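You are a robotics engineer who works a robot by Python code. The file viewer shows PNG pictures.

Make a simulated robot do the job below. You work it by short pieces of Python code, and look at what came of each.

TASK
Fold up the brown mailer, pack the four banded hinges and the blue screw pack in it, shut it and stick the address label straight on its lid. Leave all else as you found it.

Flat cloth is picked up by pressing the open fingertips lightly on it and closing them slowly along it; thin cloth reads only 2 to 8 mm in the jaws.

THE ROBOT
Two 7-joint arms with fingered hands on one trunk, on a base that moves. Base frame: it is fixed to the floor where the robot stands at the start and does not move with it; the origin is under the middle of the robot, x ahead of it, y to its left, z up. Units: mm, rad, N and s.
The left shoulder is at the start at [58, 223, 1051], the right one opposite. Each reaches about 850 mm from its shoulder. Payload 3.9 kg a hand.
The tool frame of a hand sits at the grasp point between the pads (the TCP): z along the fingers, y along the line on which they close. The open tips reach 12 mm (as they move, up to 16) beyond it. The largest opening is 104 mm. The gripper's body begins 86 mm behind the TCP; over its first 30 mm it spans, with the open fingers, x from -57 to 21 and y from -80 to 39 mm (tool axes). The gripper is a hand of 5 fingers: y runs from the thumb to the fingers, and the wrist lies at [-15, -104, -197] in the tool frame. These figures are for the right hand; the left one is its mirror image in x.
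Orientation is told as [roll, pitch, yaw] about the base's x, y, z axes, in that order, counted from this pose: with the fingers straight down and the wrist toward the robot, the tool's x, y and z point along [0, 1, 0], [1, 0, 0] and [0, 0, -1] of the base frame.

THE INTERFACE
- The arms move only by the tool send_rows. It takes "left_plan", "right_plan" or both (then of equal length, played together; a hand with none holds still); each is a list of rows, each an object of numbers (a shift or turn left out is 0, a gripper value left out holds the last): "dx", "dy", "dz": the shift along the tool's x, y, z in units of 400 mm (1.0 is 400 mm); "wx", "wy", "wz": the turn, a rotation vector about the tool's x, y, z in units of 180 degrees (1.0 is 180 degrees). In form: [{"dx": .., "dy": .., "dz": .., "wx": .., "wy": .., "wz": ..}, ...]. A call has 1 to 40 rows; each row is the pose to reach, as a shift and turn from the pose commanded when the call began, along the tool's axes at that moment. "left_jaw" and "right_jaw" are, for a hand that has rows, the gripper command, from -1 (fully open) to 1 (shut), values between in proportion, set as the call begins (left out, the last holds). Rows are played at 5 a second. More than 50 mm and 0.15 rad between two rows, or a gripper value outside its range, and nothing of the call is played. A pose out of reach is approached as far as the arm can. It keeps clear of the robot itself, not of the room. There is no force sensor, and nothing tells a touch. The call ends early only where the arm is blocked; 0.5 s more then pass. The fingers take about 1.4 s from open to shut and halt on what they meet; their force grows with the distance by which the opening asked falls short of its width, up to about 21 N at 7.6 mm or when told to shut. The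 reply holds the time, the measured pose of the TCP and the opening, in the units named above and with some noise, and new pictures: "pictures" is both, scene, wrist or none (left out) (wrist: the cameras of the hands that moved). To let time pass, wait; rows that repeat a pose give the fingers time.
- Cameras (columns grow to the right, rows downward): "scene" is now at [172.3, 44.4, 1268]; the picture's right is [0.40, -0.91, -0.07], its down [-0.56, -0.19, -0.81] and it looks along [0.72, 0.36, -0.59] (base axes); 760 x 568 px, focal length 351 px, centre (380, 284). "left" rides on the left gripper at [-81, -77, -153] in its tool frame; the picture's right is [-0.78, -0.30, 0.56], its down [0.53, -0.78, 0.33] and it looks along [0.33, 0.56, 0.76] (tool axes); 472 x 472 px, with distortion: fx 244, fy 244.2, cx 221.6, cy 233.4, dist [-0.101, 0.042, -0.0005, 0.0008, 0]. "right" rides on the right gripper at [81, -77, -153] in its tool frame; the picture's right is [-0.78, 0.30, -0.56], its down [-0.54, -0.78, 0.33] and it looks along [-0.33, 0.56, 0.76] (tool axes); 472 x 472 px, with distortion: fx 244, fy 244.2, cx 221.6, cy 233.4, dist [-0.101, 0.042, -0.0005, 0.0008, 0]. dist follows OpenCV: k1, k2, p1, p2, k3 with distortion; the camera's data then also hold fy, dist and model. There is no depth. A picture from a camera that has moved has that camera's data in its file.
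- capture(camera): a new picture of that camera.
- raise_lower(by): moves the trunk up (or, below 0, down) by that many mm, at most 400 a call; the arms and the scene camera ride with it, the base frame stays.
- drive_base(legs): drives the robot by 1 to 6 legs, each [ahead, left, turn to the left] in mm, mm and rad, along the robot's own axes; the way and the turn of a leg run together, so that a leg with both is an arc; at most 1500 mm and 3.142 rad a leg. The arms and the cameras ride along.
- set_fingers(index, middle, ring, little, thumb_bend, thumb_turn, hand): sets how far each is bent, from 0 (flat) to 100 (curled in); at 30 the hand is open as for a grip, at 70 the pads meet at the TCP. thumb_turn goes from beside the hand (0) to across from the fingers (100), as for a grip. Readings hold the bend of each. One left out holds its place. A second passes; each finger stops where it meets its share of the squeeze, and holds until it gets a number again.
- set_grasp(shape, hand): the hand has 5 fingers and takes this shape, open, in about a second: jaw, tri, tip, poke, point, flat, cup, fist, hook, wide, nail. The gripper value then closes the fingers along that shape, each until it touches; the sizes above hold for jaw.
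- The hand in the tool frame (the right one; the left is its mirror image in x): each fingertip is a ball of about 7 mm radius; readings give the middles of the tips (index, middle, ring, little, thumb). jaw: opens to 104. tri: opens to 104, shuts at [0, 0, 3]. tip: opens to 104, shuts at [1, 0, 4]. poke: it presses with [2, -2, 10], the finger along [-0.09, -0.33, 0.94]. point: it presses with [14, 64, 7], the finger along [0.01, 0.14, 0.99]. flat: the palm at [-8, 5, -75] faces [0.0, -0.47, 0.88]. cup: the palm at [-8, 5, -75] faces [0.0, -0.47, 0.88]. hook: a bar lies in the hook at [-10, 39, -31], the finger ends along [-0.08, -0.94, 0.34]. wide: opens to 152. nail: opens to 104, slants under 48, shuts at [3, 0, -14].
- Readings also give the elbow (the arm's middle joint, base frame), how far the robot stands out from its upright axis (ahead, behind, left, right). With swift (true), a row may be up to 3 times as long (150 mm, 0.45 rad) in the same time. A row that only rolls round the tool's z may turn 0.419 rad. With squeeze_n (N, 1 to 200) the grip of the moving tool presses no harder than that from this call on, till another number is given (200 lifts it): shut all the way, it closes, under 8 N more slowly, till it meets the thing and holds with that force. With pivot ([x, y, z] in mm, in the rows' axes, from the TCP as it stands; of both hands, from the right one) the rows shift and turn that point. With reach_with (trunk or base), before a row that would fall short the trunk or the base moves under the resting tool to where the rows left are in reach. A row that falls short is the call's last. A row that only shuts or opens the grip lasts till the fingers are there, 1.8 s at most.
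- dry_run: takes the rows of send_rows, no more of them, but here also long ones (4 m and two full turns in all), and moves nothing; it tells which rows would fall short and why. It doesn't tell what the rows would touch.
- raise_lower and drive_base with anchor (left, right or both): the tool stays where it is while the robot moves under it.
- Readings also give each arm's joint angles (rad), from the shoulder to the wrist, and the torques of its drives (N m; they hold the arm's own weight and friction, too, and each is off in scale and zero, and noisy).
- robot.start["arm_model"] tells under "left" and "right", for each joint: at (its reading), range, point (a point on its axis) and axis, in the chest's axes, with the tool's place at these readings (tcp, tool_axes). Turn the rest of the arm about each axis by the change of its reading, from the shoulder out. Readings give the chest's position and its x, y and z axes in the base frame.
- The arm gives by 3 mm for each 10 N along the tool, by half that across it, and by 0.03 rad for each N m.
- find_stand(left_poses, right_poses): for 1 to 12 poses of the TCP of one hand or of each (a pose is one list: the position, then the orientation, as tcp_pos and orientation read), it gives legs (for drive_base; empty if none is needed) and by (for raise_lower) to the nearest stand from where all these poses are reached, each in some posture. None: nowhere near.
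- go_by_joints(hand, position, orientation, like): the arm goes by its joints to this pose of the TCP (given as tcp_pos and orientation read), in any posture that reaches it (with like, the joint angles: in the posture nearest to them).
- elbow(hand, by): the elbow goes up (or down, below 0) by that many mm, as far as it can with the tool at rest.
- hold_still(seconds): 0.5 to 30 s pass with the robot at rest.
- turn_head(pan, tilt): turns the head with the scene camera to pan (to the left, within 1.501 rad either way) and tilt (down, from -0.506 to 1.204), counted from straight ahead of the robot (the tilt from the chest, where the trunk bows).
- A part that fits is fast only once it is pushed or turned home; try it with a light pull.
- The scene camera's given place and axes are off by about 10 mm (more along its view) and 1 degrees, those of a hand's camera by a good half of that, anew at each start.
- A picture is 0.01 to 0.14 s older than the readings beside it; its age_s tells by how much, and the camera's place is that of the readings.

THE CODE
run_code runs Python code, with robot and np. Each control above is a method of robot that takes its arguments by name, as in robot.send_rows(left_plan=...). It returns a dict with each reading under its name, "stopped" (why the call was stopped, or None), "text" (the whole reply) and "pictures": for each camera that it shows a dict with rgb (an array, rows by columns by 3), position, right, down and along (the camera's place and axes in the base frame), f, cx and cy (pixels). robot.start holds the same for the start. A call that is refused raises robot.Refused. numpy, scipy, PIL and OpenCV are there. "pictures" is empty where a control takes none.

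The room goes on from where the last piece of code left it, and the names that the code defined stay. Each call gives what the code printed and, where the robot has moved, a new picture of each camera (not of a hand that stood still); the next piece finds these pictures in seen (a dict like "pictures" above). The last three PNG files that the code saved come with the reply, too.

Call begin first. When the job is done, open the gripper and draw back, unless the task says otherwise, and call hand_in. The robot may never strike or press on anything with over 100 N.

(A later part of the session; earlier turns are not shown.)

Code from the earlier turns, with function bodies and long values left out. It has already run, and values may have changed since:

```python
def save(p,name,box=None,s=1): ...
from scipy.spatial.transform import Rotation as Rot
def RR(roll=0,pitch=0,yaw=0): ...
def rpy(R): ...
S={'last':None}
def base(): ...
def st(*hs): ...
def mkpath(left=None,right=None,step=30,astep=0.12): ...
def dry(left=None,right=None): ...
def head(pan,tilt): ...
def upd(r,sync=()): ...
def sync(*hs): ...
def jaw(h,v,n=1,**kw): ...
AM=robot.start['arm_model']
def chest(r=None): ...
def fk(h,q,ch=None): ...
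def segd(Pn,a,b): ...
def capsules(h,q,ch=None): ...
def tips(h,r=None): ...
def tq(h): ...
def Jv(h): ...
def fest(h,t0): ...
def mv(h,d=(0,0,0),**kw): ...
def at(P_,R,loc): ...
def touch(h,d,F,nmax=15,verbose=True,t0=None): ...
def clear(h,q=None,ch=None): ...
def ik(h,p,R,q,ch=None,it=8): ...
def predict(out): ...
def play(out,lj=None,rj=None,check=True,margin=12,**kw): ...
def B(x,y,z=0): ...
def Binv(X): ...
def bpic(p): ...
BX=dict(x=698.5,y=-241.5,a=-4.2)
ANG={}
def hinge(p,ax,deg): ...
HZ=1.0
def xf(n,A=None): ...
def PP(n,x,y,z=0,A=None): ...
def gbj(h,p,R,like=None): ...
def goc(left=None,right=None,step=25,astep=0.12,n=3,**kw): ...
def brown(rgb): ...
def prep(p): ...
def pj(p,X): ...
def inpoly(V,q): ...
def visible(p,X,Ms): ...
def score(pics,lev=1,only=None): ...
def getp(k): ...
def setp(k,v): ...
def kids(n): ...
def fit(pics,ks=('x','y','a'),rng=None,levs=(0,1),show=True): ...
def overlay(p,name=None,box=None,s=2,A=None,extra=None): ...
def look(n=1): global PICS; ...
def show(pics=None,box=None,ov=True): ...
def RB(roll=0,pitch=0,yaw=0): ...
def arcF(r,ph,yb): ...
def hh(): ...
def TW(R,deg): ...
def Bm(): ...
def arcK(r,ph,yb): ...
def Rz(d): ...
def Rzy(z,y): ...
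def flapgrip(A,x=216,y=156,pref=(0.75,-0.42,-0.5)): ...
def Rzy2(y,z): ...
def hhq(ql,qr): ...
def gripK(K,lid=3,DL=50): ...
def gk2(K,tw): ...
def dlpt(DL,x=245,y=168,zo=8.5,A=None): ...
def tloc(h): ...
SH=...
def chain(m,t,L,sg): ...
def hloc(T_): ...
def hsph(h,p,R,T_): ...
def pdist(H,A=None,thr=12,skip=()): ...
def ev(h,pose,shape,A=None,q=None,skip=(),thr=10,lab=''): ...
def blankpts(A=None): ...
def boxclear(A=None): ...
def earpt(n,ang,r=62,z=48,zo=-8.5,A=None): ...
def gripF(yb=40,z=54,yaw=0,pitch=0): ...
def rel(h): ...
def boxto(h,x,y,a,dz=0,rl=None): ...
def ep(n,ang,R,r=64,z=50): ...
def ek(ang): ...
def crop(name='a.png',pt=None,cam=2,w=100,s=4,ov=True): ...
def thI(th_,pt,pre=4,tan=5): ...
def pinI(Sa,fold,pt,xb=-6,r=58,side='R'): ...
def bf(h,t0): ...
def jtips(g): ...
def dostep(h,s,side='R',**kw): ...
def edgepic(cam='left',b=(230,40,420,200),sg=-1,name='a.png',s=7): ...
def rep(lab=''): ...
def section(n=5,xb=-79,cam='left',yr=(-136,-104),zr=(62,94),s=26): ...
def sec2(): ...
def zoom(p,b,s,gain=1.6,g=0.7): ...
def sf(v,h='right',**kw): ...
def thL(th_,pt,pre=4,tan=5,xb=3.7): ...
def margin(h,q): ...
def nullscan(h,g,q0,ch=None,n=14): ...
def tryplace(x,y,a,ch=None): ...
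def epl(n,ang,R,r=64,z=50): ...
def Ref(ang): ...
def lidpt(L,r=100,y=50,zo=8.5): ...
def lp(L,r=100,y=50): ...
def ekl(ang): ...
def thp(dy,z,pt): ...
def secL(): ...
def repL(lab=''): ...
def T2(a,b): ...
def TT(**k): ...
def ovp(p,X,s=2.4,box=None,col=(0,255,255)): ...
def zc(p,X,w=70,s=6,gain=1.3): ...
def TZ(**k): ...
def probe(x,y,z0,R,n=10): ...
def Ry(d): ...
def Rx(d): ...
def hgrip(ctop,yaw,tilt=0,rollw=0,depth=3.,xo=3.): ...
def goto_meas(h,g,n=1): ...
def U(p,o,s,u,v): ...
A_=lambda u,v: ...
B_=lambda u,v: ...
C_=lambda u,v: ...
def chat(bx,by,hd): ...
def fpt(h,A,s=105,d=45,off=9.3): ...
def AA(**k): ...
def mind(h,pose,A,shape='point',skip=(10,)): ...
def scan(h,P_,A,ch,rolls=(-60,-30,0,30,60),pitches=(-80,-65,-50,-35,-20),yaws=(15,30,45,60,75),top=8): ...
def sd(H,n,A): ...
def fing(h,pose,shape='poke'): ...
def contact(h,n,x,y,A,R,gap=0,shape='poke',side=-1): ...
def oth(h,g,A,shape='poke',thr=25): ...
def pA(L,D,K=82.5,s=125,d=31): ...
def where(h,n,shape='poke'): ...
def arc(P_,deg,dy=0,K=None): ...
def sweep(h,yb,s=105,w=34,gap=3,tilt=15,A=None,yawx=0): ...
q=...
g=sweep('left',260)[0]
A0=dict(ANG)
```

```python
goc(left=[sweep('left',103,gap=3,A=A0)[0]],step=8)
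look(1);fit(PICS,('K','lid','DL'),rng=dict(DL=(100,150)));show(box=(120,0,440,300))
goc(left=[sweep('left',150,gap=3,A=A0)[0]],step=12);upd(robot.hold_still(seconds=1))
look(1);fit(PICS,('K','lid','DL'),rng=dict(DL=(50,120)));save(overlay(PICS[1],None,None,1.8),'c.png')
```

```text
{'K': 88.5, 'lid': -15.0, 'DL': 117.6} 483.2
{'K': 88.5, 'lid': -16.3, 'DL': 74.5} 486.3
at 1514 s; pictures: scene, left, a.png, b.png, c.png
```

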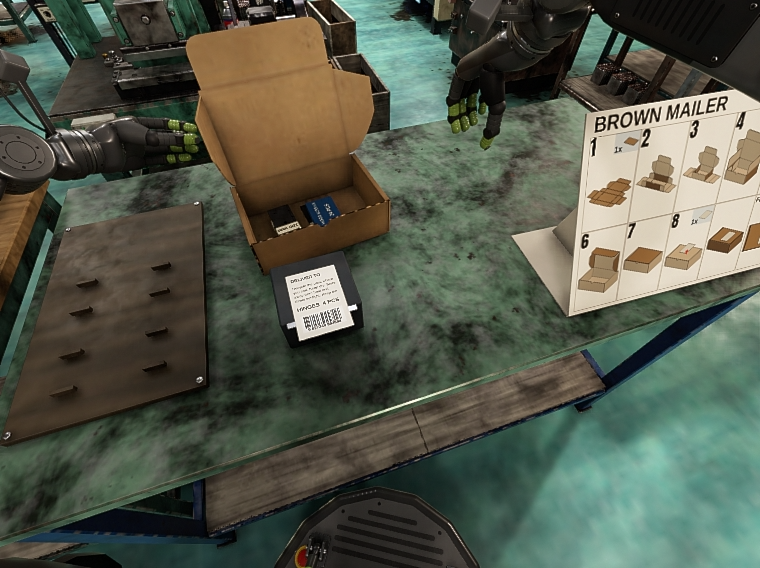

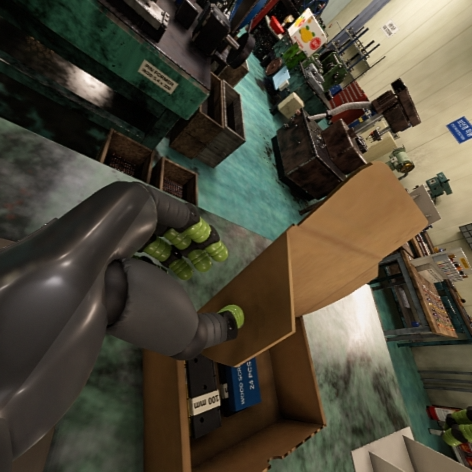

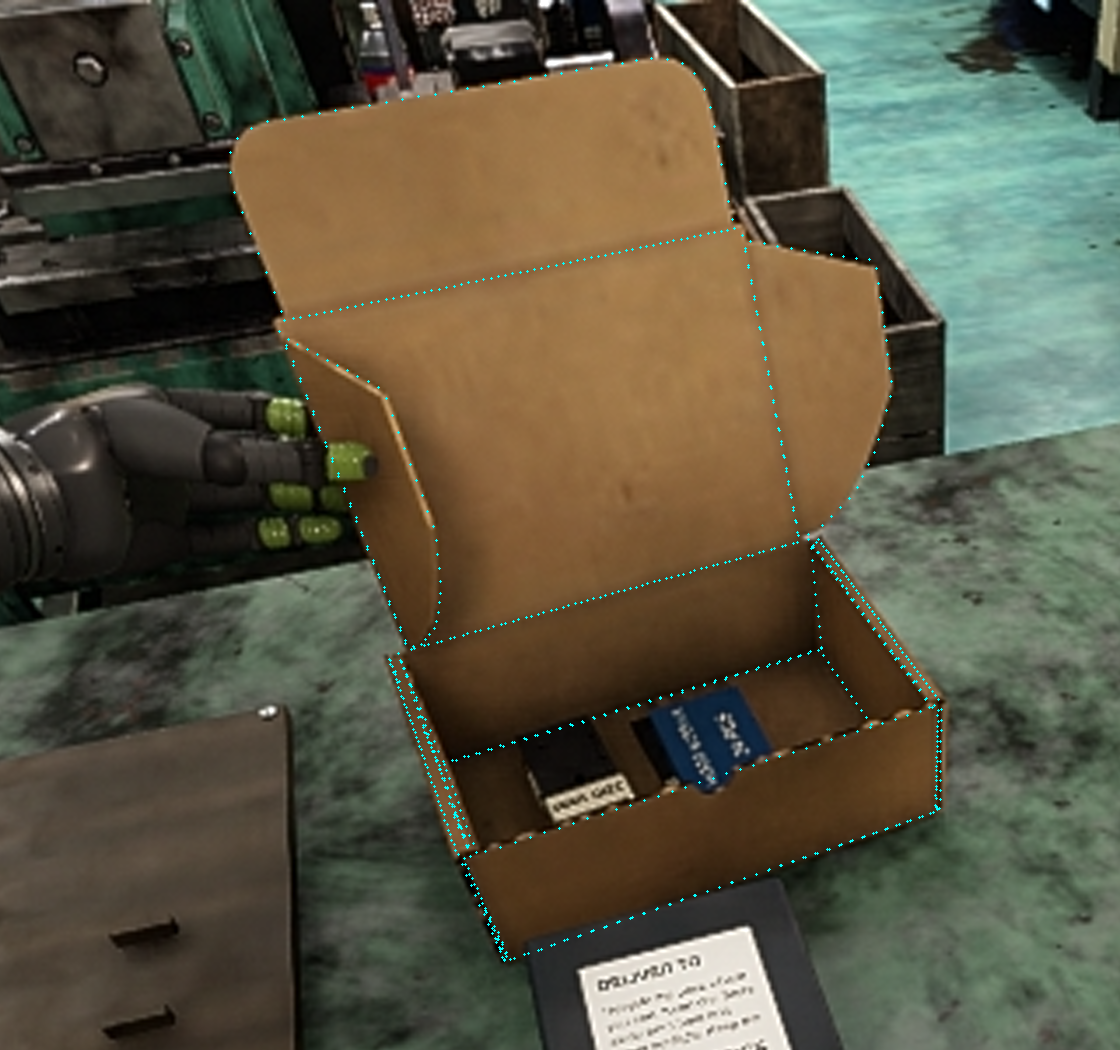

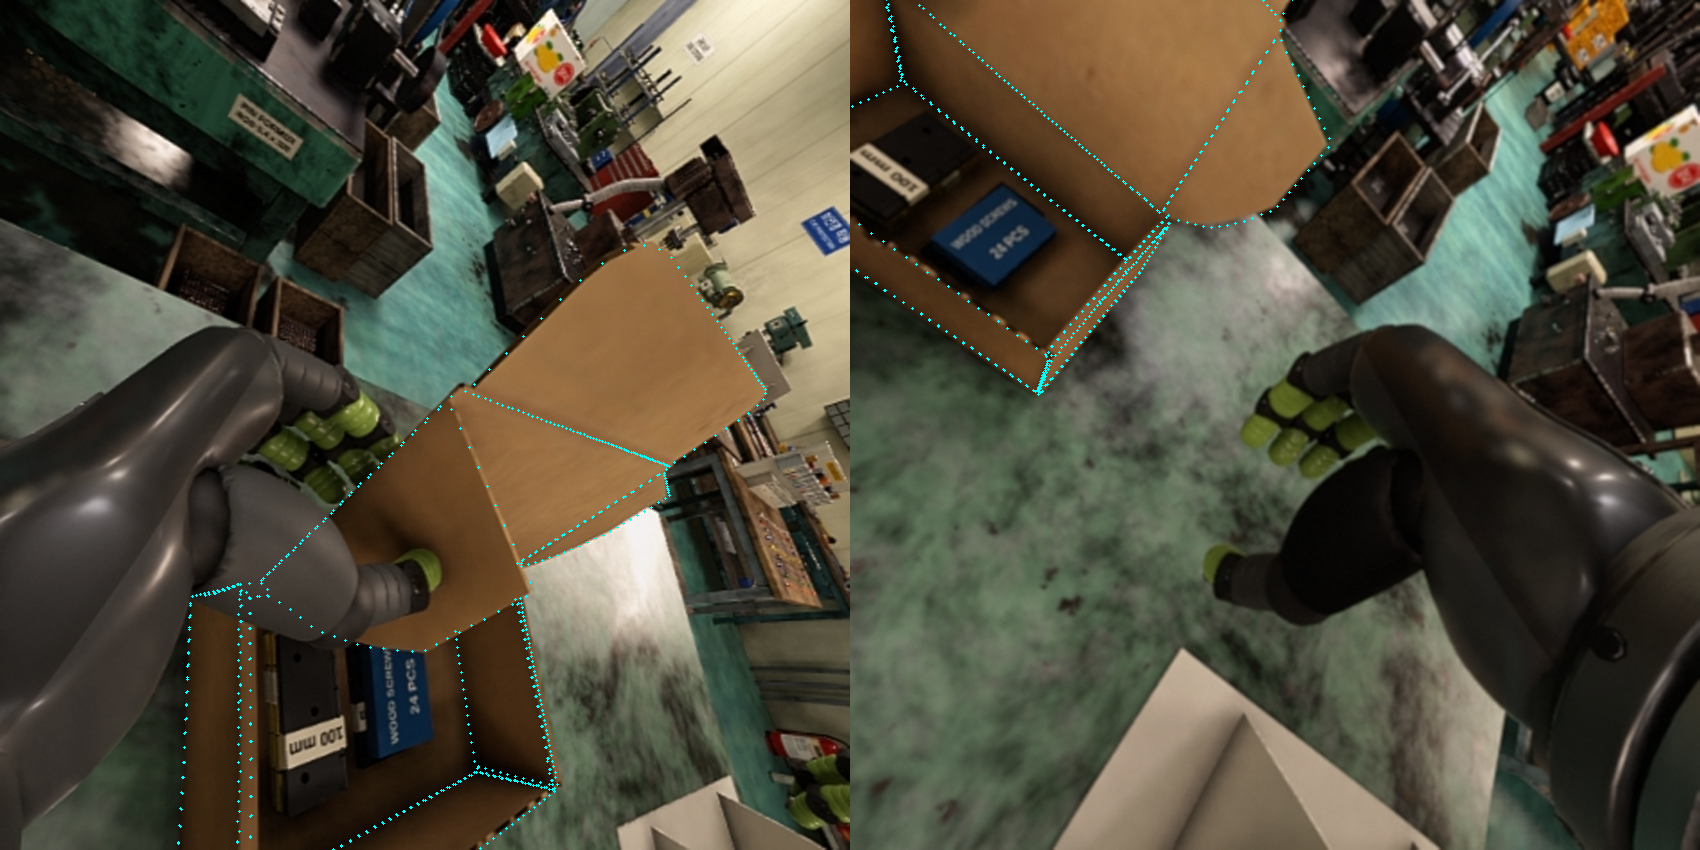

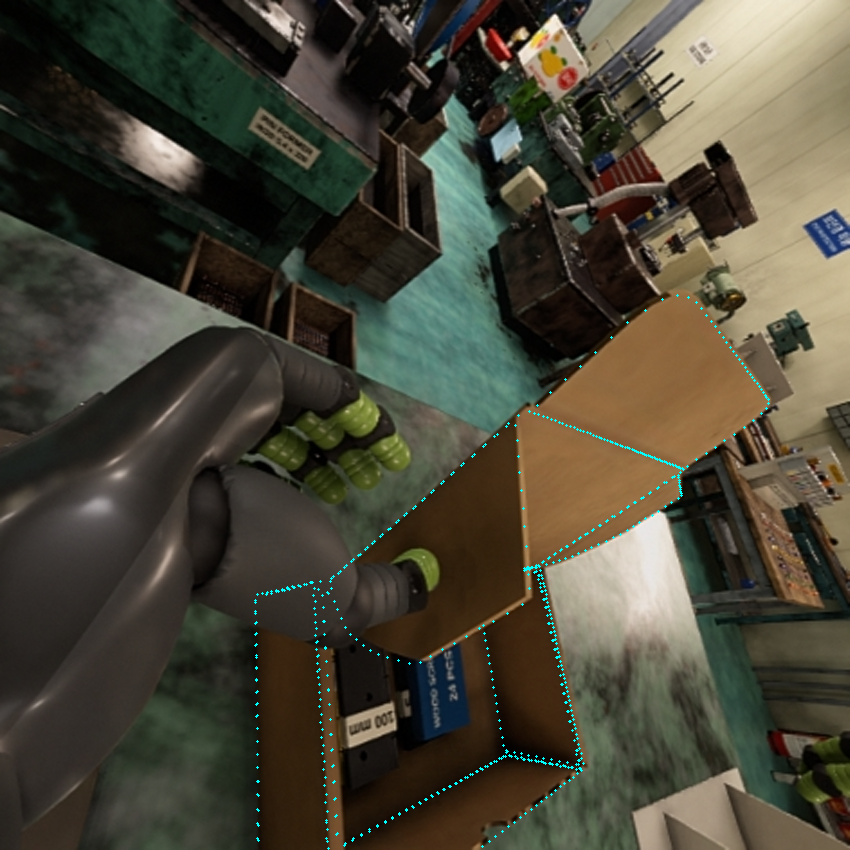

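```python
g=sweep('left',230,A=A0)[0]
goc(left=[g,((640,210,1020),RB(0,-70,-45)@Rz(-70))],step=22)
goc(right=[((610,-280,1000),RR(0,0,12))])
b,hd=base();tgt=np.array([14,-85.]);H_=-0.06
d=Rz(-np.degrees(H_))[:2,:2]@(tgt-b);print(d,H_-hd)
r=upd(robot.drive_base(legs=[[0,0,float(H_-hd)],[float(d[0]),float(d[1]),0]],anchor='both'),('left','right'));st();print(clear('left'),clear('right'))
head(0.06,0.72);look(2);fit(PICS,('x','y','a','K','lid','DL','DR','tuck'));SBOX=(200,0,560,330);show()
```

```text
[  8.763 -88.233] 0.463
left: p=[ 639.8  210.8 1020.7] rpy=[-68.8 -18.8  44.9] err=[0. 0. 0.] rot=[0. 0. 0.] w=34.7 elbow=[ 289.  433. 1255.]
    q [-0.244, 2.162, -0.192, 2.253, 2.862, 1.089, 0.386] bend [57.0, 57.0, 57.0, 57.0, 57.0, 100.0]
right: p=[ 609.9 -278.3 1001.1] rpy=[-0.3 -0.1 11.8] err=[0. 0. 0.] rot=[0. 0. 0.] w=47.0 elbow=[ 222. -417. 1198.]
    q [2.037, 0.382, -1.869, 1.176, 1.775, -0.92, 0.258] bend [52.0, 52.0, 52.0, 52.0, 51.0, 100.0]
  t 1523.3 base (array([12.627, -0.776]), -0.335) chest [  15.    2. 1098.] [-215.0, 177.0]
[630 247 156] [126 242 245]
{'x': 671.2, 'y': -92.3, 'a': 6.6, 'K': 88.5, 'lid': -16.7, 'DL': 74.0, 'DR': 4.0, 'tuck': 1.9} 483.6
at 1524 s; pictures: scene, right, left, a.png, b.png
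```

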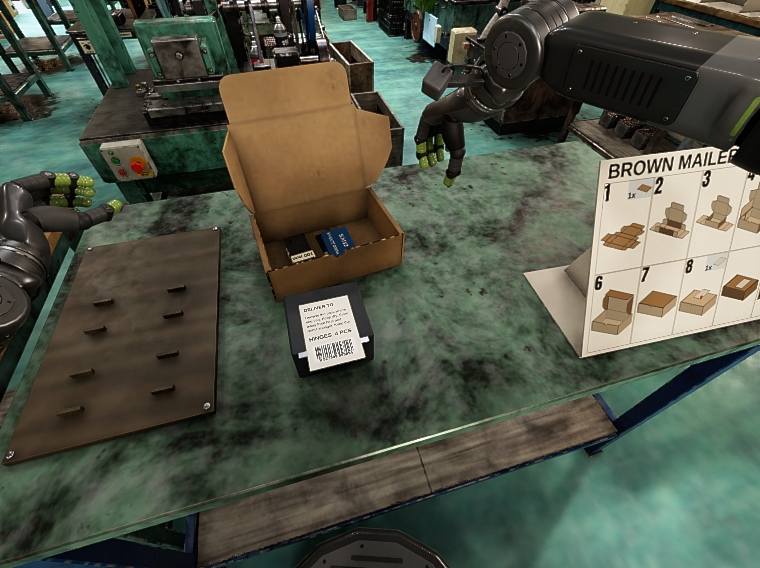

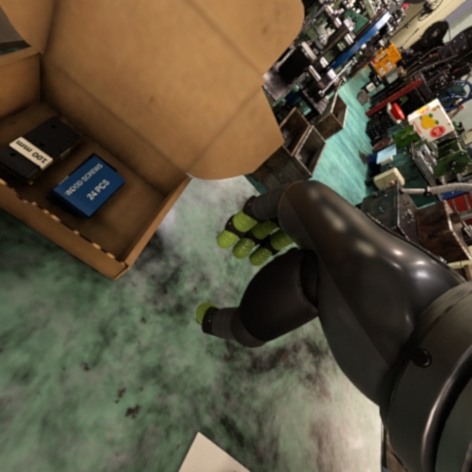

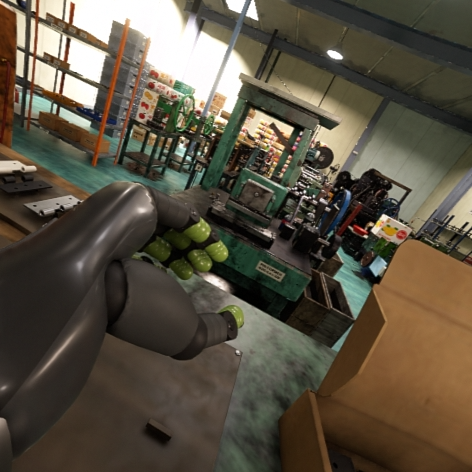

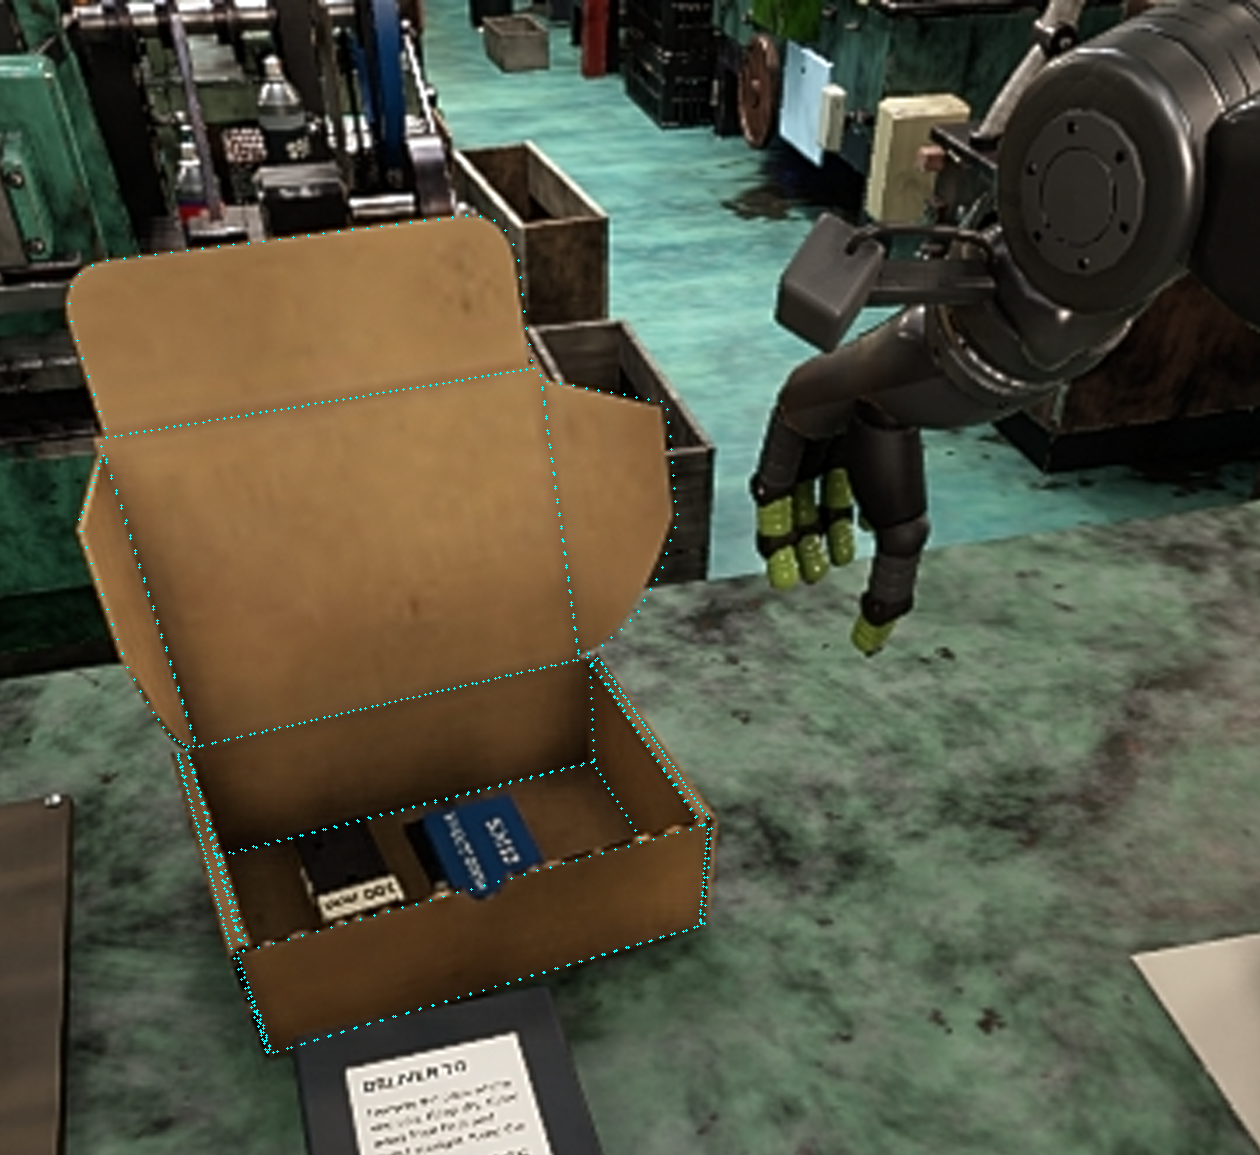

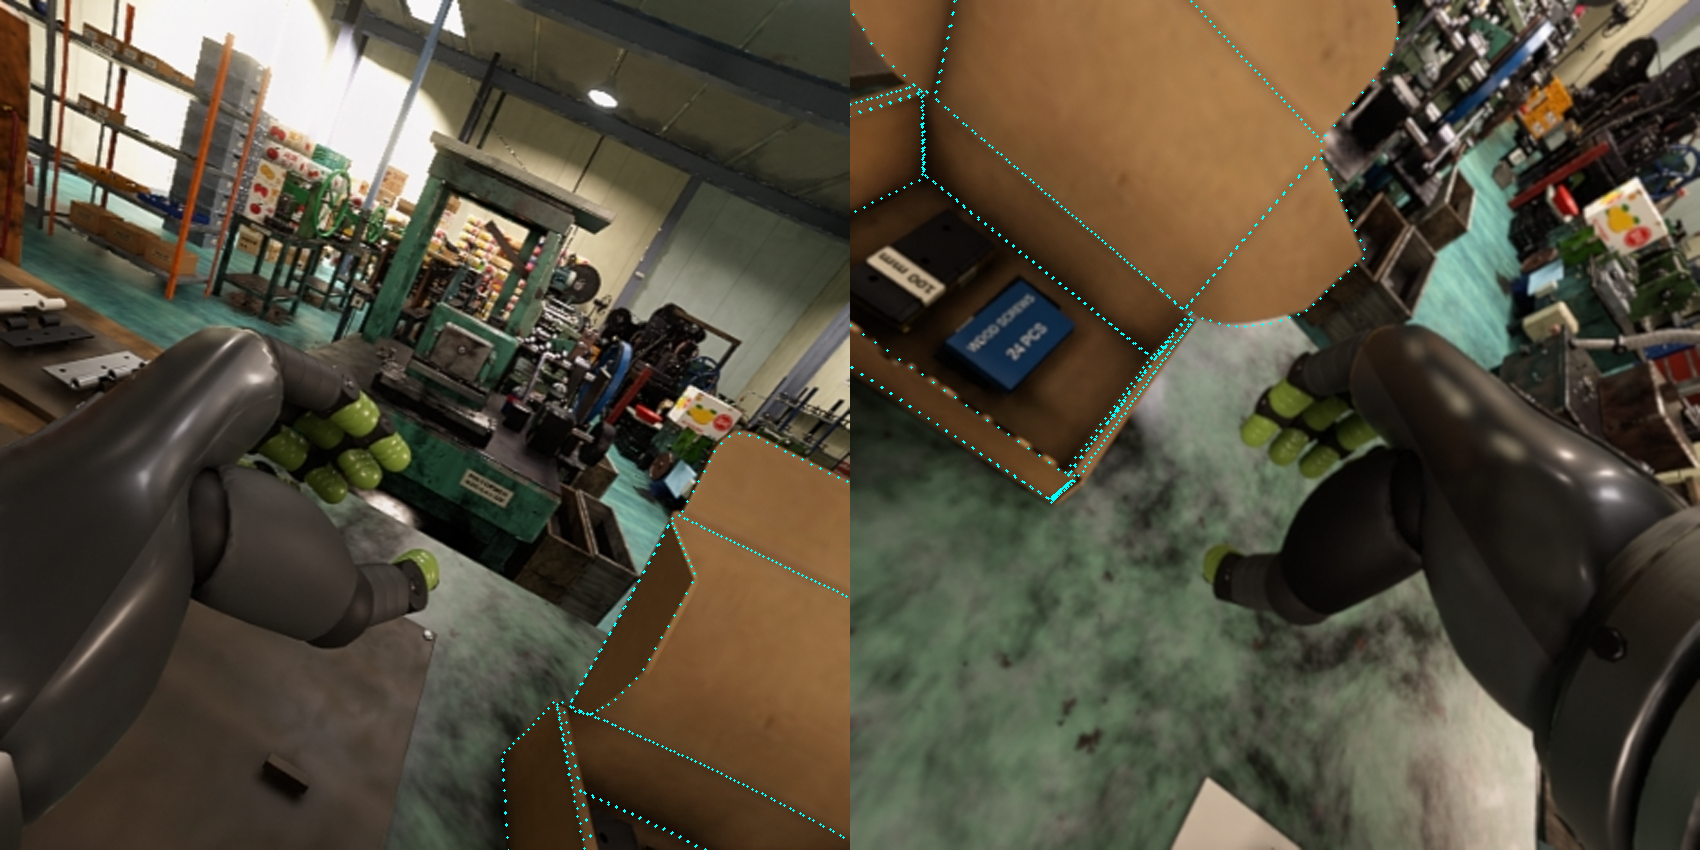

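```python
print(r['stopped'],r['text'][:400]);print(AM['left']['range'],AM['right']['range'])
g=(np.array([650,200,1030.]),RR(0,-10,-45));q=S['last']['left_joint angles']
for w in mkpath(left=[g],step=1000,astep=0.25)['left']:
    q,e=ik('left',*w,q,it=40);print(q.round(2),round(e,3),fk('left',q)[2][3].round(),clear('left',q))
```

```text
None time: 1523.3
left_tcp_pos: [326.8, 589.1, 1020.7]
left_orientation: [-1.201, -0.328, 1.53]
left_width: 34.7
left_shape: jaw
left_bend: [57.0, 57.0, 57.0, 57.0, 57.0, 100.0]
left_fingertips: [[-5.8, 24.3, 3.7], [10.6, 23.4, 4.1], [27.5, 25.9, -0.1], [43.3, 26.6, -11.9], [0.1, -24.2, 3.7]]
left_joint angles: [-0.244, 2.162, -0.192, 2.253, 2.862, 1.089, 0.386]
left_joint torques: [7.81, 10.55, 4.16, 
[[-1.15192, 2.96706], [-0.40143, 2.56563], [-2.56563, 2.56563], [0.03491, 2.51327], [-2.86234, 2.86234], [-2.00713, 2.00713], [-3.00197, 3.00197]] [[-1.15192, 2.96706], [-0.40143, 2.56563], [-2.56563, 2.56563], [0.03491, 2.51327], [-2.86234, 2.86234], [-2.00713, 2.00713], [-3.00197, 3.00197]]
[-0.15  2.21 -0.31  2.18  2.7   0.87  0.37] 0.001 [ 274.  428. 1274.] [638 272 170]
[-0.08  2.25 -0.36  2.11  2.51  0.65  0.39] 0.001 [ 263.  426. 1286.] [643 292 187]
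[-0.03  2.23 -0.34  2.02  2.28  0.41  0.42] 0.002 [ 253.  432. 1285.] [646 300 181]
[ 0.04  2.08 -0.22  1.92  1.96  0.05  0.46] 0.0 [ 246.  462. 1247.] [648 305 184]
[-0.05  1.83  0.14  1.81  1.91 -0.41  0.18] 0.0 [ 258.  486. 1178.] [649 307 172]
[-0.25  1.89  0.37  1.71  2.09 -0.58 -0.12] 0.001 [ 277.  472. 1191.] [647 307 181]
[-0.37  1.99  0.48  1.6   2.2  -0.73 -0.35] 0.001 [ 297.  451. 1213.] [644 304 199]
at 1524 s; pictures: none, as the robot has not moved
```

```python
g=(np.array([600,210,1040.]),RR(0,-15,-50))
qt,e=ik('left',*g,[1.1,1.3,-0.7,1.7,1.2,-0.8,0.3],it=80);print(qt.round(2),e)
q0=np.array(S['last']['left_joint angles'])
for k in np.linspace(0,1,9):
    q=q0*(1-k)+qt*k;p,R,pts,_=fk('left',q);print(p.round(),pts[3].round(),clear('left',q),pdist(hsph('left',p,R,jtips(0.3)),ANG,80))
```

```text
[ 1.16  1.44 -0.64  1.78  1.79 -1.1  -0.23] 0.0017292702463037166
[ 637.  209. 1022.] [ 289.  431. 1256.] [630 247 156] {}
[ 640.  194. 1046.] [ 262.  457. 1242.] [640 270 180] {}
[ 635.  182. 1063.] [ 241.  478. 1220.] [649 289 186] {}
[ 625.  173. 1071.] [ 227.  494. 1193.] [655 296 175] {}
[ 614.  170. 1070.] [ 222.  504. 1164.] [658 298 166] {}
[ 605.  172. 1063.] [ 226.  508. 1135.] [658 298 158] {}
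[ 600.  179. 1052.] [ 239.  506. 1111.] [656 298 149] {}
[ 598.  192. 1043.] [ 257.  498. 1092.] [656 299 135] {}
[ 600.  210. 1040.] [ 280.  487. 1081.] [658 304 127] {}
at 1524 s; pictures: none, as the robot has not moved
```

```python
gbj('left',*g,like=qt);st('left')
b,hd=base();d=Rz(-np.degrees(hd))[:2,:2]@(tgt-b)
r=upd(robot.drive_base(legs=[[float(d[0]),float(d[1]),0],[0,0,float(H_-hd)]],anchor='both'),('left','right'));st();print(clear('left'),clear('right'))
head(0.03,0.72);look(2);fit(PICS,('x','y','a','K','lid','DL','DR','tuck'));show()
```

```text
left: p=[ 600.2  209.9 1039. ] rpy=[  0.2 -15.1 -50. ] err=[0. 0. 0.] rot=[0. 0. 0.] w=34.7 elbow=[ 282.  486. 1078.]
    q [0.998, 1.419, -0.478, 1.791, 1.759, -1.11, -0.227] bend [57.0, 57.0, 57.0, 57.0, 57.0, 100.0]
  t 1527.7 base (array([12.627, -0.776]), -0.335) chest [  13.    2. 1105.] [-215.0, 177.0]
left: p=[ 599.2  210.5 1039.4] rpy=[ -0.3 -15.1 -49.8] err=[0. 0. 0.] rot=[0. 0. 0.] w=34.7 elbow=[ 262.  390. 1038.]
    q [1.265, 0.977, -0.571, 1.442, 1.662, -1.367, -0.48] bend [57.0, 57.0, 57.0, 57.0, 57.0, 100.0]
right: p=[ 609.8 -276.8  999.4] rpy=[-0.3 -0.2 11.7] err=[0. 0. 0.] rot=[0. 0. 0.] w=47.0 elbow=[ 274. -505. 1226.]
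    q [2.182, 0.641, -2.03, 1.559, 1.566, -0.913, 0.702] bend [52.0, 52.0, 52.0, 52.0, 51.0, 100.0]
  t 1532.7 base (array([  7.727, -86.525]), -0.05500000000000005) chest [  14.  -83. 1106.] [-222.0, 169.0]
[630 304 158] [117 242 245]
{'x': 670.5, 'y': -92.7, 'a': 7.3, 'K': 87.8, 'lid': -15.9, 'DL': 74.0, 'DR': 2.5, 'tuck': 3.2} 576.8
at 1534 s; pictures: scene, left, a.png, b.png
```

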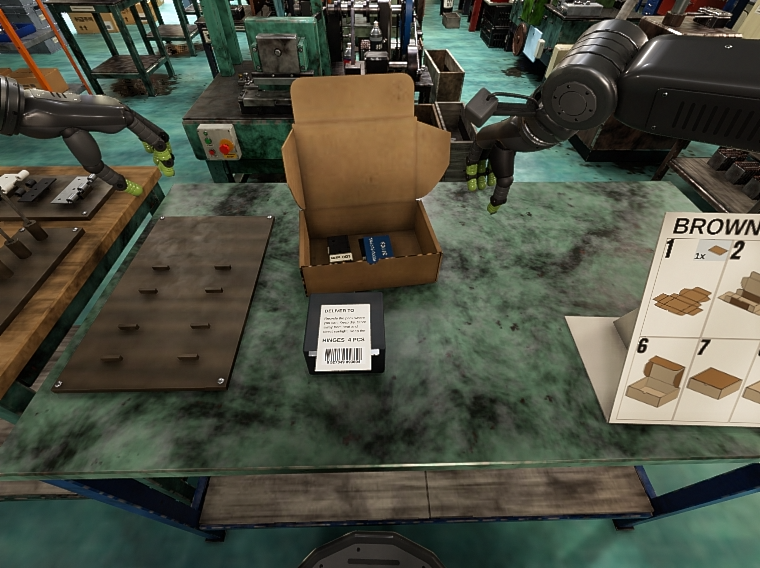

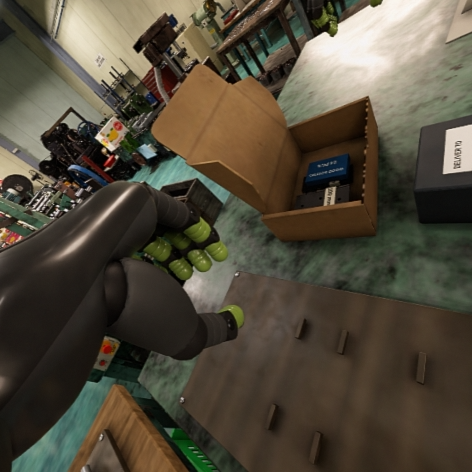

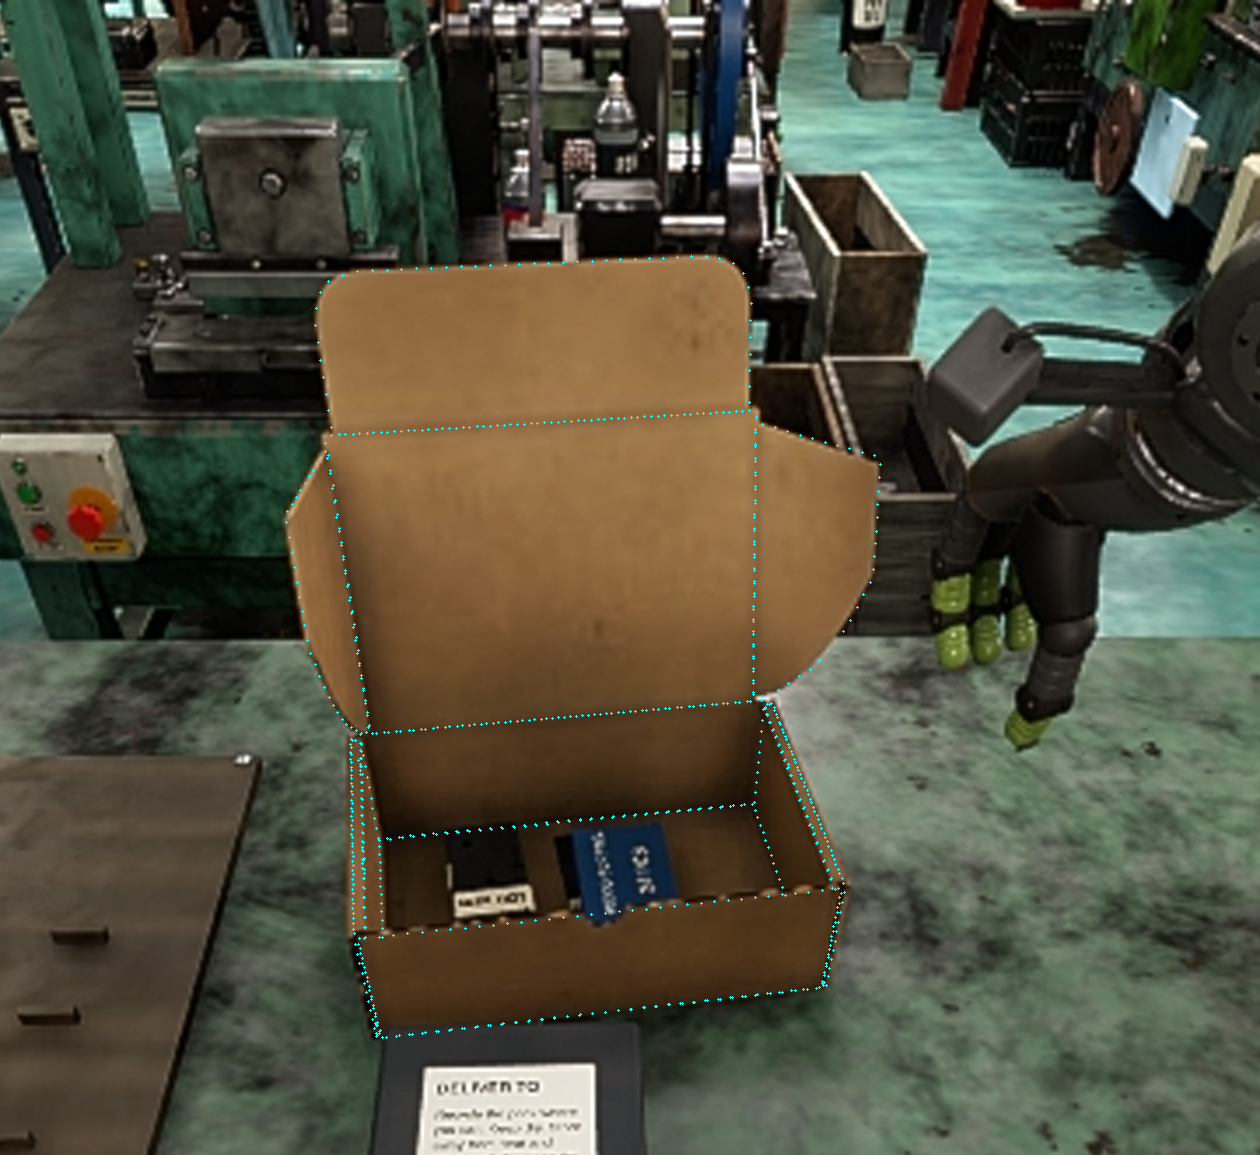

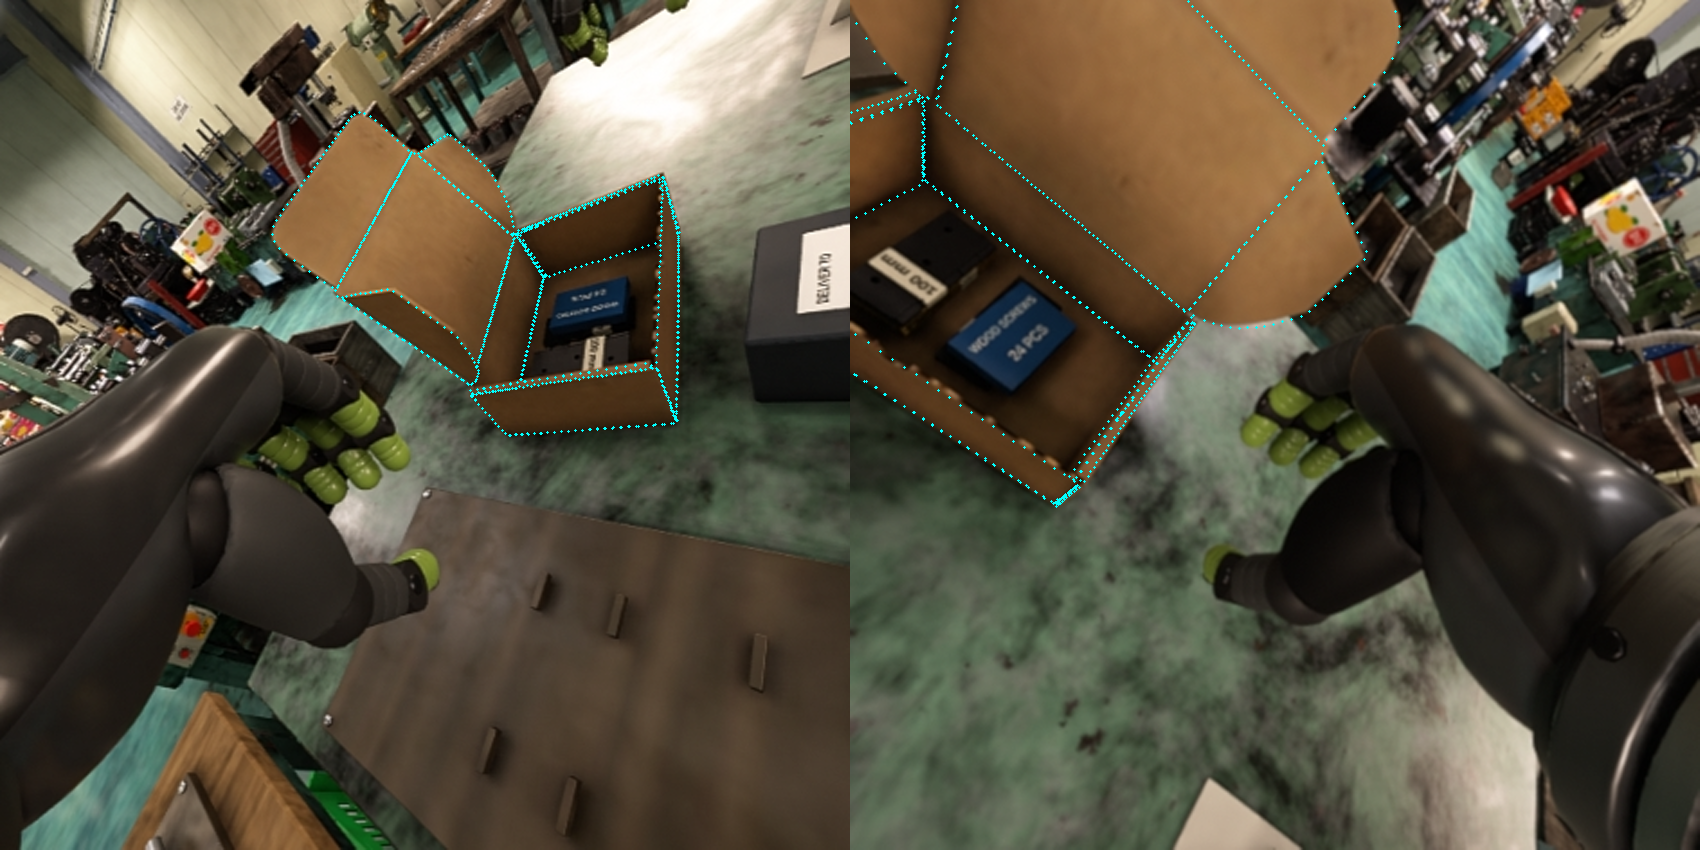

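```python
ANG['tuck']=0;ANG['DR']=1
A=AA(lid=-5,tuck=115);q0=S['last']['left_joint angles']
for ro,pi,ya,s in [(90,-80,65,90),(90,-70,70,85),(70,-70,60,85),(60,-65,55,80),(45,-60,50,70),(100,-75,60,85)]:
    R=RB(0,pi,-ya)@Rz(-ro);g,off=contact('left','lid',159.5+s,15,A,R,shape='point',side=1);q=q0
    for w in mkpath(left=[g],step=60,astep=0.2)['left']: q,e=ik('left',*w,q,it=30)
    print(ro,pi,ya,g[0].round(),off,round(e,3),q.round(1),clear('left',q),oth('left',g,A,'point',35))
ql=q;q=S['last']['right_joint angles']
for L,T,pi in [(-16,0,-45),(-16,0,-35),(-5,10,-40),(-5,30,-35),(-5,60,-30),(-5,90,-30),(-5,115,-30)]:
    A=AA(lid=L,tuck=T);g,off=contact('right','tuck',318+53,-55,A,RB(0,pi,12));q,e=ik('right',*g,q,it=60)
    print(L,T,pi,g[0].round(),off,round(e,3),q.round(1),clear('right',q),oth('right',g,A),hhq(ql,q))
```

```text
90 -80 65 [701. -98. 954.] 8.5 0.0 [ 0.7  0.  -0.4  1.6  0.1 -0.7  1.6] [405  18 -14] ({'lid': (22, 0), 'tuck': (28, 0), 'disp': (42, 6)}, {'lid': (1, 10)})
90 -70 70 [697. -91. 950.] 8.5 0.0 [ 0.8  0.2 -0.5  1.6  0.3 -0.8  1.7] [409  61  15] ({'lid': (20, 0), 'tuck': (18, 5), 'DL': (29, 5)}, {'lid': (0, 10)})
70 -70 60 [705. -90. 930.] 8.5 0.0 [ 0.7  0.  -0.3  1.5 -0.  -0.6  1.3] [378   6 -19] ({'F': (30, 6), 'lid': (24, 0), 'tuck': (31, 0), 'eFL': (34, 6), 'SL': (32, 6), 'TL': (32, 6), 'IL': (32, 6), 'DL': (27, 5), 'disp': (20, 6)}, {'lid': (1, 10)})
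60 -65 55 [707. -85. 919.] 8.5 0.0 [ 0.6  0.  -0.3  1.5 -0.1 -0.5  1.2] [365  -1 -21] ({'F': (24, 6), 'lid': (26, 0), 'tuck': (35, 0), 'eFL': (28, 6), 'SL': (26, 6), 'TL': (26, 6), 'IL': (26, 6), 'DL': (23, 5), 'disp': (12, 6)}, {'lid': (1, 10)})
45 -60 50 [710. -74. 901.] 8.5 0.0 [ 0.6  0.  -0.3  1.5 -0.  -0.4  0.9] [364  -5 -24] ({'F': (8, 6), 'lid': (27, 0), 'eFL': (11, 6), 'SL': (9, 6), 'TL': (10, 6), 'IL': (10, 6), 'DL': (15, 5), 'disp': (0, 6)}, {'lid': (1, 10)})
100 -75 60 [ 703. -105.  960.] 8.5 0.0 [ 0.8  0.1 -0.5  1.6 -0.  -1.   2. ] [377  30   7] ({'lid': (26, 0), 'tuck': (23, 0)}, {'lid': (1, 10)})
-16 0 -45 [ 839. -130. 1076.] 14.0 0.002 [ 1.8  0.1 -1.9  0.6  0.9 -0.2  1. ] [104 250 276] ({'tuck': (-2, 1)}, {'tuck': (1, 0)}) 46
-16 0 -35 [ 835. -131. 1078.] 9.5 0.001 [ 1.9 -0.  -1.9  0.4  1.9 -0.4  0.1] [133 271 281] ({'tuck': (1, 1)}, {'tuck': (1, 0)}) 68
-5 10 -40 [ 787. -137. 1090.] 9.0 0.0 [ 2.1  0.2 -2.1  1.   0.8 -0.3  1.4] [125 262 307] ({'tuck': (0, 1)}, {'tuck': (1, 10)}) 46
-5 30 -35 [ 768. -139. 1089.] 9.0 0.001 [ 2.2  0.2 -2.3  1.1  1.1 -0.3  1.2] [154 271 318] ({'tuck': (2, 1)}, {'tuck': (1, 10)}) 52
-5 60 -30 [ 744. -142. 1076.] 9.0 0.0 [ 2.2  0.2 -2.3  1.2  1.3 -0.3  1.2] [170 266 309] ({'tuck': (14, 4)}, {'tuck': (1, 10)}) 50
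-5 90 -30 [ 730. -144. 1053.] 9.0 0.0 [ 2.2  0.2 -2.3  1.3  1.  -0.3  1.4] [155 240 286] ({'tuck': (22, 4)}, {'tuck': (1, 10)}) 36
-5 115 -30 [ 728. -144. 1029.] 8.5 0.0 [ 2.2  0.3 -2.2  1.3  0.8 -0.4  1.5] [133 217 262] ({}, {'tuck': (0, 10)}) 24
at 1534 s; pictures: none, as the robot has not moved
```

```python
A=AA(lid=-5,tuck=115);qr=q;out=[]
for ro in (60,90,110,130):
  for pi in (-50,-60,-70):
    for ya in (65,80,95):
      for s,y in ((75,10),(75,35)):
        R=RB(0,pi,-ya)@Rz(-ro);g,off=contact('left','lid',159.5+s,y,A,R,shape='point',side=1);q=q0
        for w in mkpath(left=[g],step=120,astep=0.5)['left']: q,e=ik('left',*w,q,it=20)
        o=oth('left',g,A,'point',35)[0];m=min([v[0] for v in o.values()]+[35]);c=clear('left',q)
        out.append((min(m,20)+min(c.min(),60)/3+min(hhq(q,qr),40)/2,ro,pi,ya,s,y,off,round(e,3),q.round(1),c,hhq(q,qr),o))
out.sort(key=lambda t:-t[0])
for o in out[:12]: print(o)
```

```text
(np.float64(52.666666666666664), 110, -70, 65, 75, 35, np.float64(8.5), np.float64(0.0), array([ 1. ,  0.3, -0.6,  1.6,  0.3, -1.1,  2.1]), array([403,  86,  47]), 51, {'lid': (23, 0), 'tuck': (17, 5)})
(50.0, 110, -70, 80, 75, 10, np.float64(8.5), np.float64(0.0), array([ 1. ,  0.4, -0.7,  1.5,  0.7, -0.9,  1.8]), array([430, 103,  63]), 69, {'lid': (14, 0), 'tuck': (10, 5), 'DL': (32, 5)})
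(50.0, 110, -70, 80, 75, 35, np.float64(8.5), np.float64(0.0), array([ 1. ,  0.4, -0.7,  1.5,  0.7, -0.9,  1.8]), array([453, 106,  66]), 91, {'lid': (14, 0), 'tuck': (11, 5), 'DL': (10, 5)})
(np.float64(48.33333333333333), 90, -60, 80, 75, 10, np.float64(8.5), np.float64(0.002), array([ 1. ,  0.4, -0.7,  1.5,  0.6, -0.8,  1.5]), array([417,  87,  52]), 49, {'lid': (14, 0), 'tuck': (11, 5), 'DL': (17, 5)})
(np.float64(48.0), 110, -70, 65, 75, 10, np.float64(8.5), np.float64(0.0), array([ 1. ,  0.2, -0.7,  1.5,  0.2, -1.1,  2.1]), array([380,  69,  48]), 30, {'lid': (23, 0), 'tuck': (17, 5)})
(np.float64(44.333333333333336), 90, -60, 65, 75, 35, np.float64(8.5), np.float64(0.0), array([ 0.9,  0.3, -0.6,  1.6,  0.2, -1. ,  1.7]), array([396,  76,  34]), 30, {'lid': (23, 0), 'tuck': (18, 5), 'DL': (19, 5)})
(44.0, 110, -60, 65, 75, 35, np.float64(8.5), np.float64(0.0), array([ 1.1,  0.3, -0.7,  1.5,  0.3, -1.3,  2.1]), array([392, 101,  66]), 36, {'lid': (23, 0), 'tuck': (6, 5)})
(43.0, 110, -70, 95, 75, 10, np.float64(11.5), np.float64(0.0), array([ 1.1,  0.5, -0.8,  1.4,  1.2, -0.9,  1.4]), array([466, 124,  81]), 106, {'lid': (7, 0), 'tuck': (3, 5), 'DL': (5, 5)})
(np.float64(42.666666666666664), 90, -70, 80, 75, 10, np.float64(8.5), np.float64(0.0), array([ 0.9,  0.4, -0.6,  1.5,  0.6, -0.7,  1.4]), array([435,  65,  29]), 75, {'lid': (13, 0), 'tuck': (24, 5), 'DL': (18, 5)})
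(np.float64(41.666666666666664), 60, -50, 65, 75, 10, np.float64(8.5), np.float64(0.001), array([ 0.9,  0.3, -0.6,  1.5,  0.3, -0.7,  1.1]), array([380,  61,  29]), 48, {'lid': (20, 0), 'tuck': (17, 5), 'DL': (12, 5)})
(np.float64(40.0), 90, -70, 65, 75, 35, np.float64(8.5), np.float64(0.0), array([ 0.8,  0.2, -0.5,  1.6,  0.1, -0.8,  1.7]), array([411,  50,   0]), 54, {'lid': (23, 0), 'tuck': (30, 5), 'DL': (22, 5)})
(39.0, 130, -70, 65, 75, 35, np.float64(8.5), np.float64(0.0), array([ 1.2,  0.3, -0.7,  1.5,  0.5, -1.3,  2.4]), array([401, 118,  80]), 41, {'lid': (23, 0), 'tuck': (-1, 4)})
at 1534 s; pictures: none, as the robot has not moved
```

```python
def chk(h,ws,shape,A=None,step=25,thr=25):
    T_=SH[shape] if isinstance(shape,str) else shape;m={};q=S['last'][h+'_joint angles'];cm=np.full(3,999);em=0
    for w in mkpath(**{h:ws},step=step,astep=0.2)[h]:
        for k,v in pdist(hsph(h,*w,T_),A or ANG,thr).items():
            if k not in m or v[0]<m[k][0]: m[k]=v
        q,e=ik(h,*w,q,it=20);cm=np.minimum(cm,clear(h,q));em=max(em,e)
    print(h,m,cm,round(em,3),q.round(1));return q
RS=RB(0,-70,-72)@Rz(-110)
gS=contact('left','lid',159.5+75,30,AA(lid=-5),RS,shape='point',side=1)[0]
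ex=Rz(BX['a'])@[1,0,0.]
WL=[(np.array([610,120,1030.]),RS),(gS[0]-70*ex+[0,20,30],RS),(gS[0]-30*ex,RS),gS]
chk('left',WL,'point')
def pT(L,T,gap=0,t=53,K=None):
    A=AA(lid=L,tuck=T,K=K or ANG['K']);return contact('right','tuck',318+t,-55,A,RB(0,np.interp(T,[0,60],[-35,-28]),12),gap=gap)[0]
g0=pT(ANG['lid'],0,gap=8,t=55)
WR=[(np.array([680,-230,1130.]),g0[1]),(g0[0]+[-45,-10,50],g0[1]),(g0[0]+[-8,0,42],g0[1]),g0]
chk('right',WR,'poke');print(g0[0]);dry(right=WR)
```

```text
left {'DL': (24, 10), 'lid': (15, 10)} [413  88  71] 0.002 [ 1.1  0.4 -0.8  1.6  0.5 -1.   2.1]
right {'tuck': (-3, 1)} [123 235 262] 0.003 [ 1.8 -0.2 -1.6  0.1  1.8 -0.4 -0.3]
[ 843.096 -129.718 1077.319]
every row is in reach
right fingertips at the last pose, as now bent (base frame): [[713.0, 503.0, 1091.0], [729.0, 496.0, 1092.0], [742.0, 486.0, 1095.0], [753.0, 474.0, 1106.0], [695.0, 455.0, 1057.0]]
at 1534 s; pictures: scene
```

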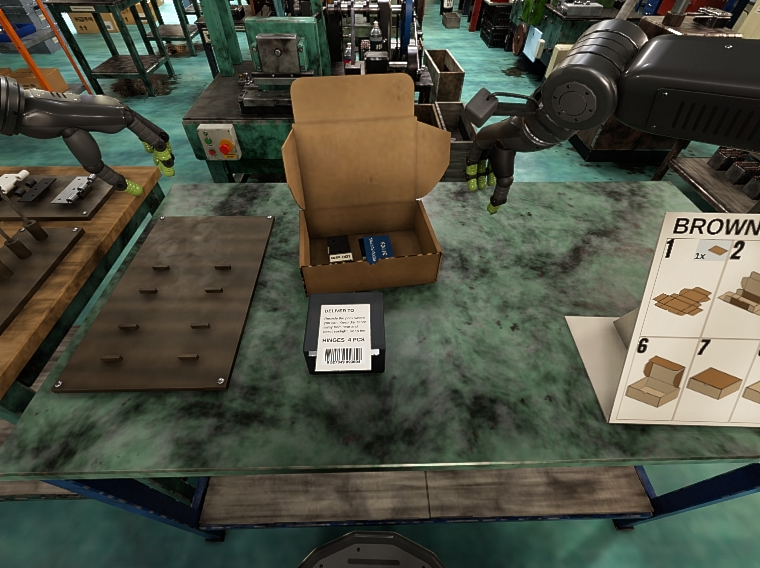

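```python
upd(robot.set_grasp(shape='point',hand='left'),());upd(robot.set_grasp(shape='poke',hand='right'),());upd(robot.hold_still(seconds=0.5))
print(S['last']['left_fingertips'],S['last']['right_fingertips'])
g0=pT(ANG['lid'],0,gap=5,t=59)
WR=[(np.array([680,-230,1130.]),g0[1]),(g0[0]+[-45,-10,45],g0[1]),(g0[0]+[-8,0,34],g0[1]),g0]
chk('right',WR,'poke')
goc(right=WR,step=22)
goc(left=WL,step=20,astep=0.12)
st();print(hh());look(1);show()
```

```text
[[-13.1, 61.9, 0.1], [10.2, -7.0, -56.6], [25.1, -9.3, -62.5], [37.0, -10.4, -67.5], [-18.1, 31.0, -26.7]] [[2.0, 1.6, 3.3], [-8.0, -3.9, -47.1], [-24.0, -7.3, -54.4], [-37.1, -7.8, -60.8], [6.4, -2.2, -40.8]]
right {'tuck': (-3, 10)} [123 249 262] 0.002 [ 1.8 -0.1 -1.6  0.3  1.8 -0.4 -0.1]
left: p=[696.6 -80.5 961.6] rpy=[-68.8  18.6  32.4] err=[1.3 1.3 0.9] rot=[ 0.1 -0.1 -0. ] w=96.0 elbow=[333. 237. 940.]
    q [1.073, 0.41, -0.813, 1.566, 0.508, -0.988, 2.103] bend [29.0, 100.0, 100.0, 100.0, 99.0, 87.0]
right: p=[ 838.2 -126.9 1100.1] rpy=[  0.2 -36.7  19.1] err=[-2.4  3.2 17.7] rot=[ 0.7 -1.6 -0.1] w=0.0 elbow=[ 364. -292. 1154.]
    q [1.833, -0.058, -1.595, 0.323, 1.667, -0.424, -0.012] bend [70.0, 93.0, 95.0, 96.0, 100.0, 100.0]
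  t 1557.7 base (array([  7.727, -86.525]), -0.05500000000000005) chest [  13.  -84. 1105.] [-222.0, 169.0]
78
at 1558 s; pictures: scene, right, left, a.png, b.png
```

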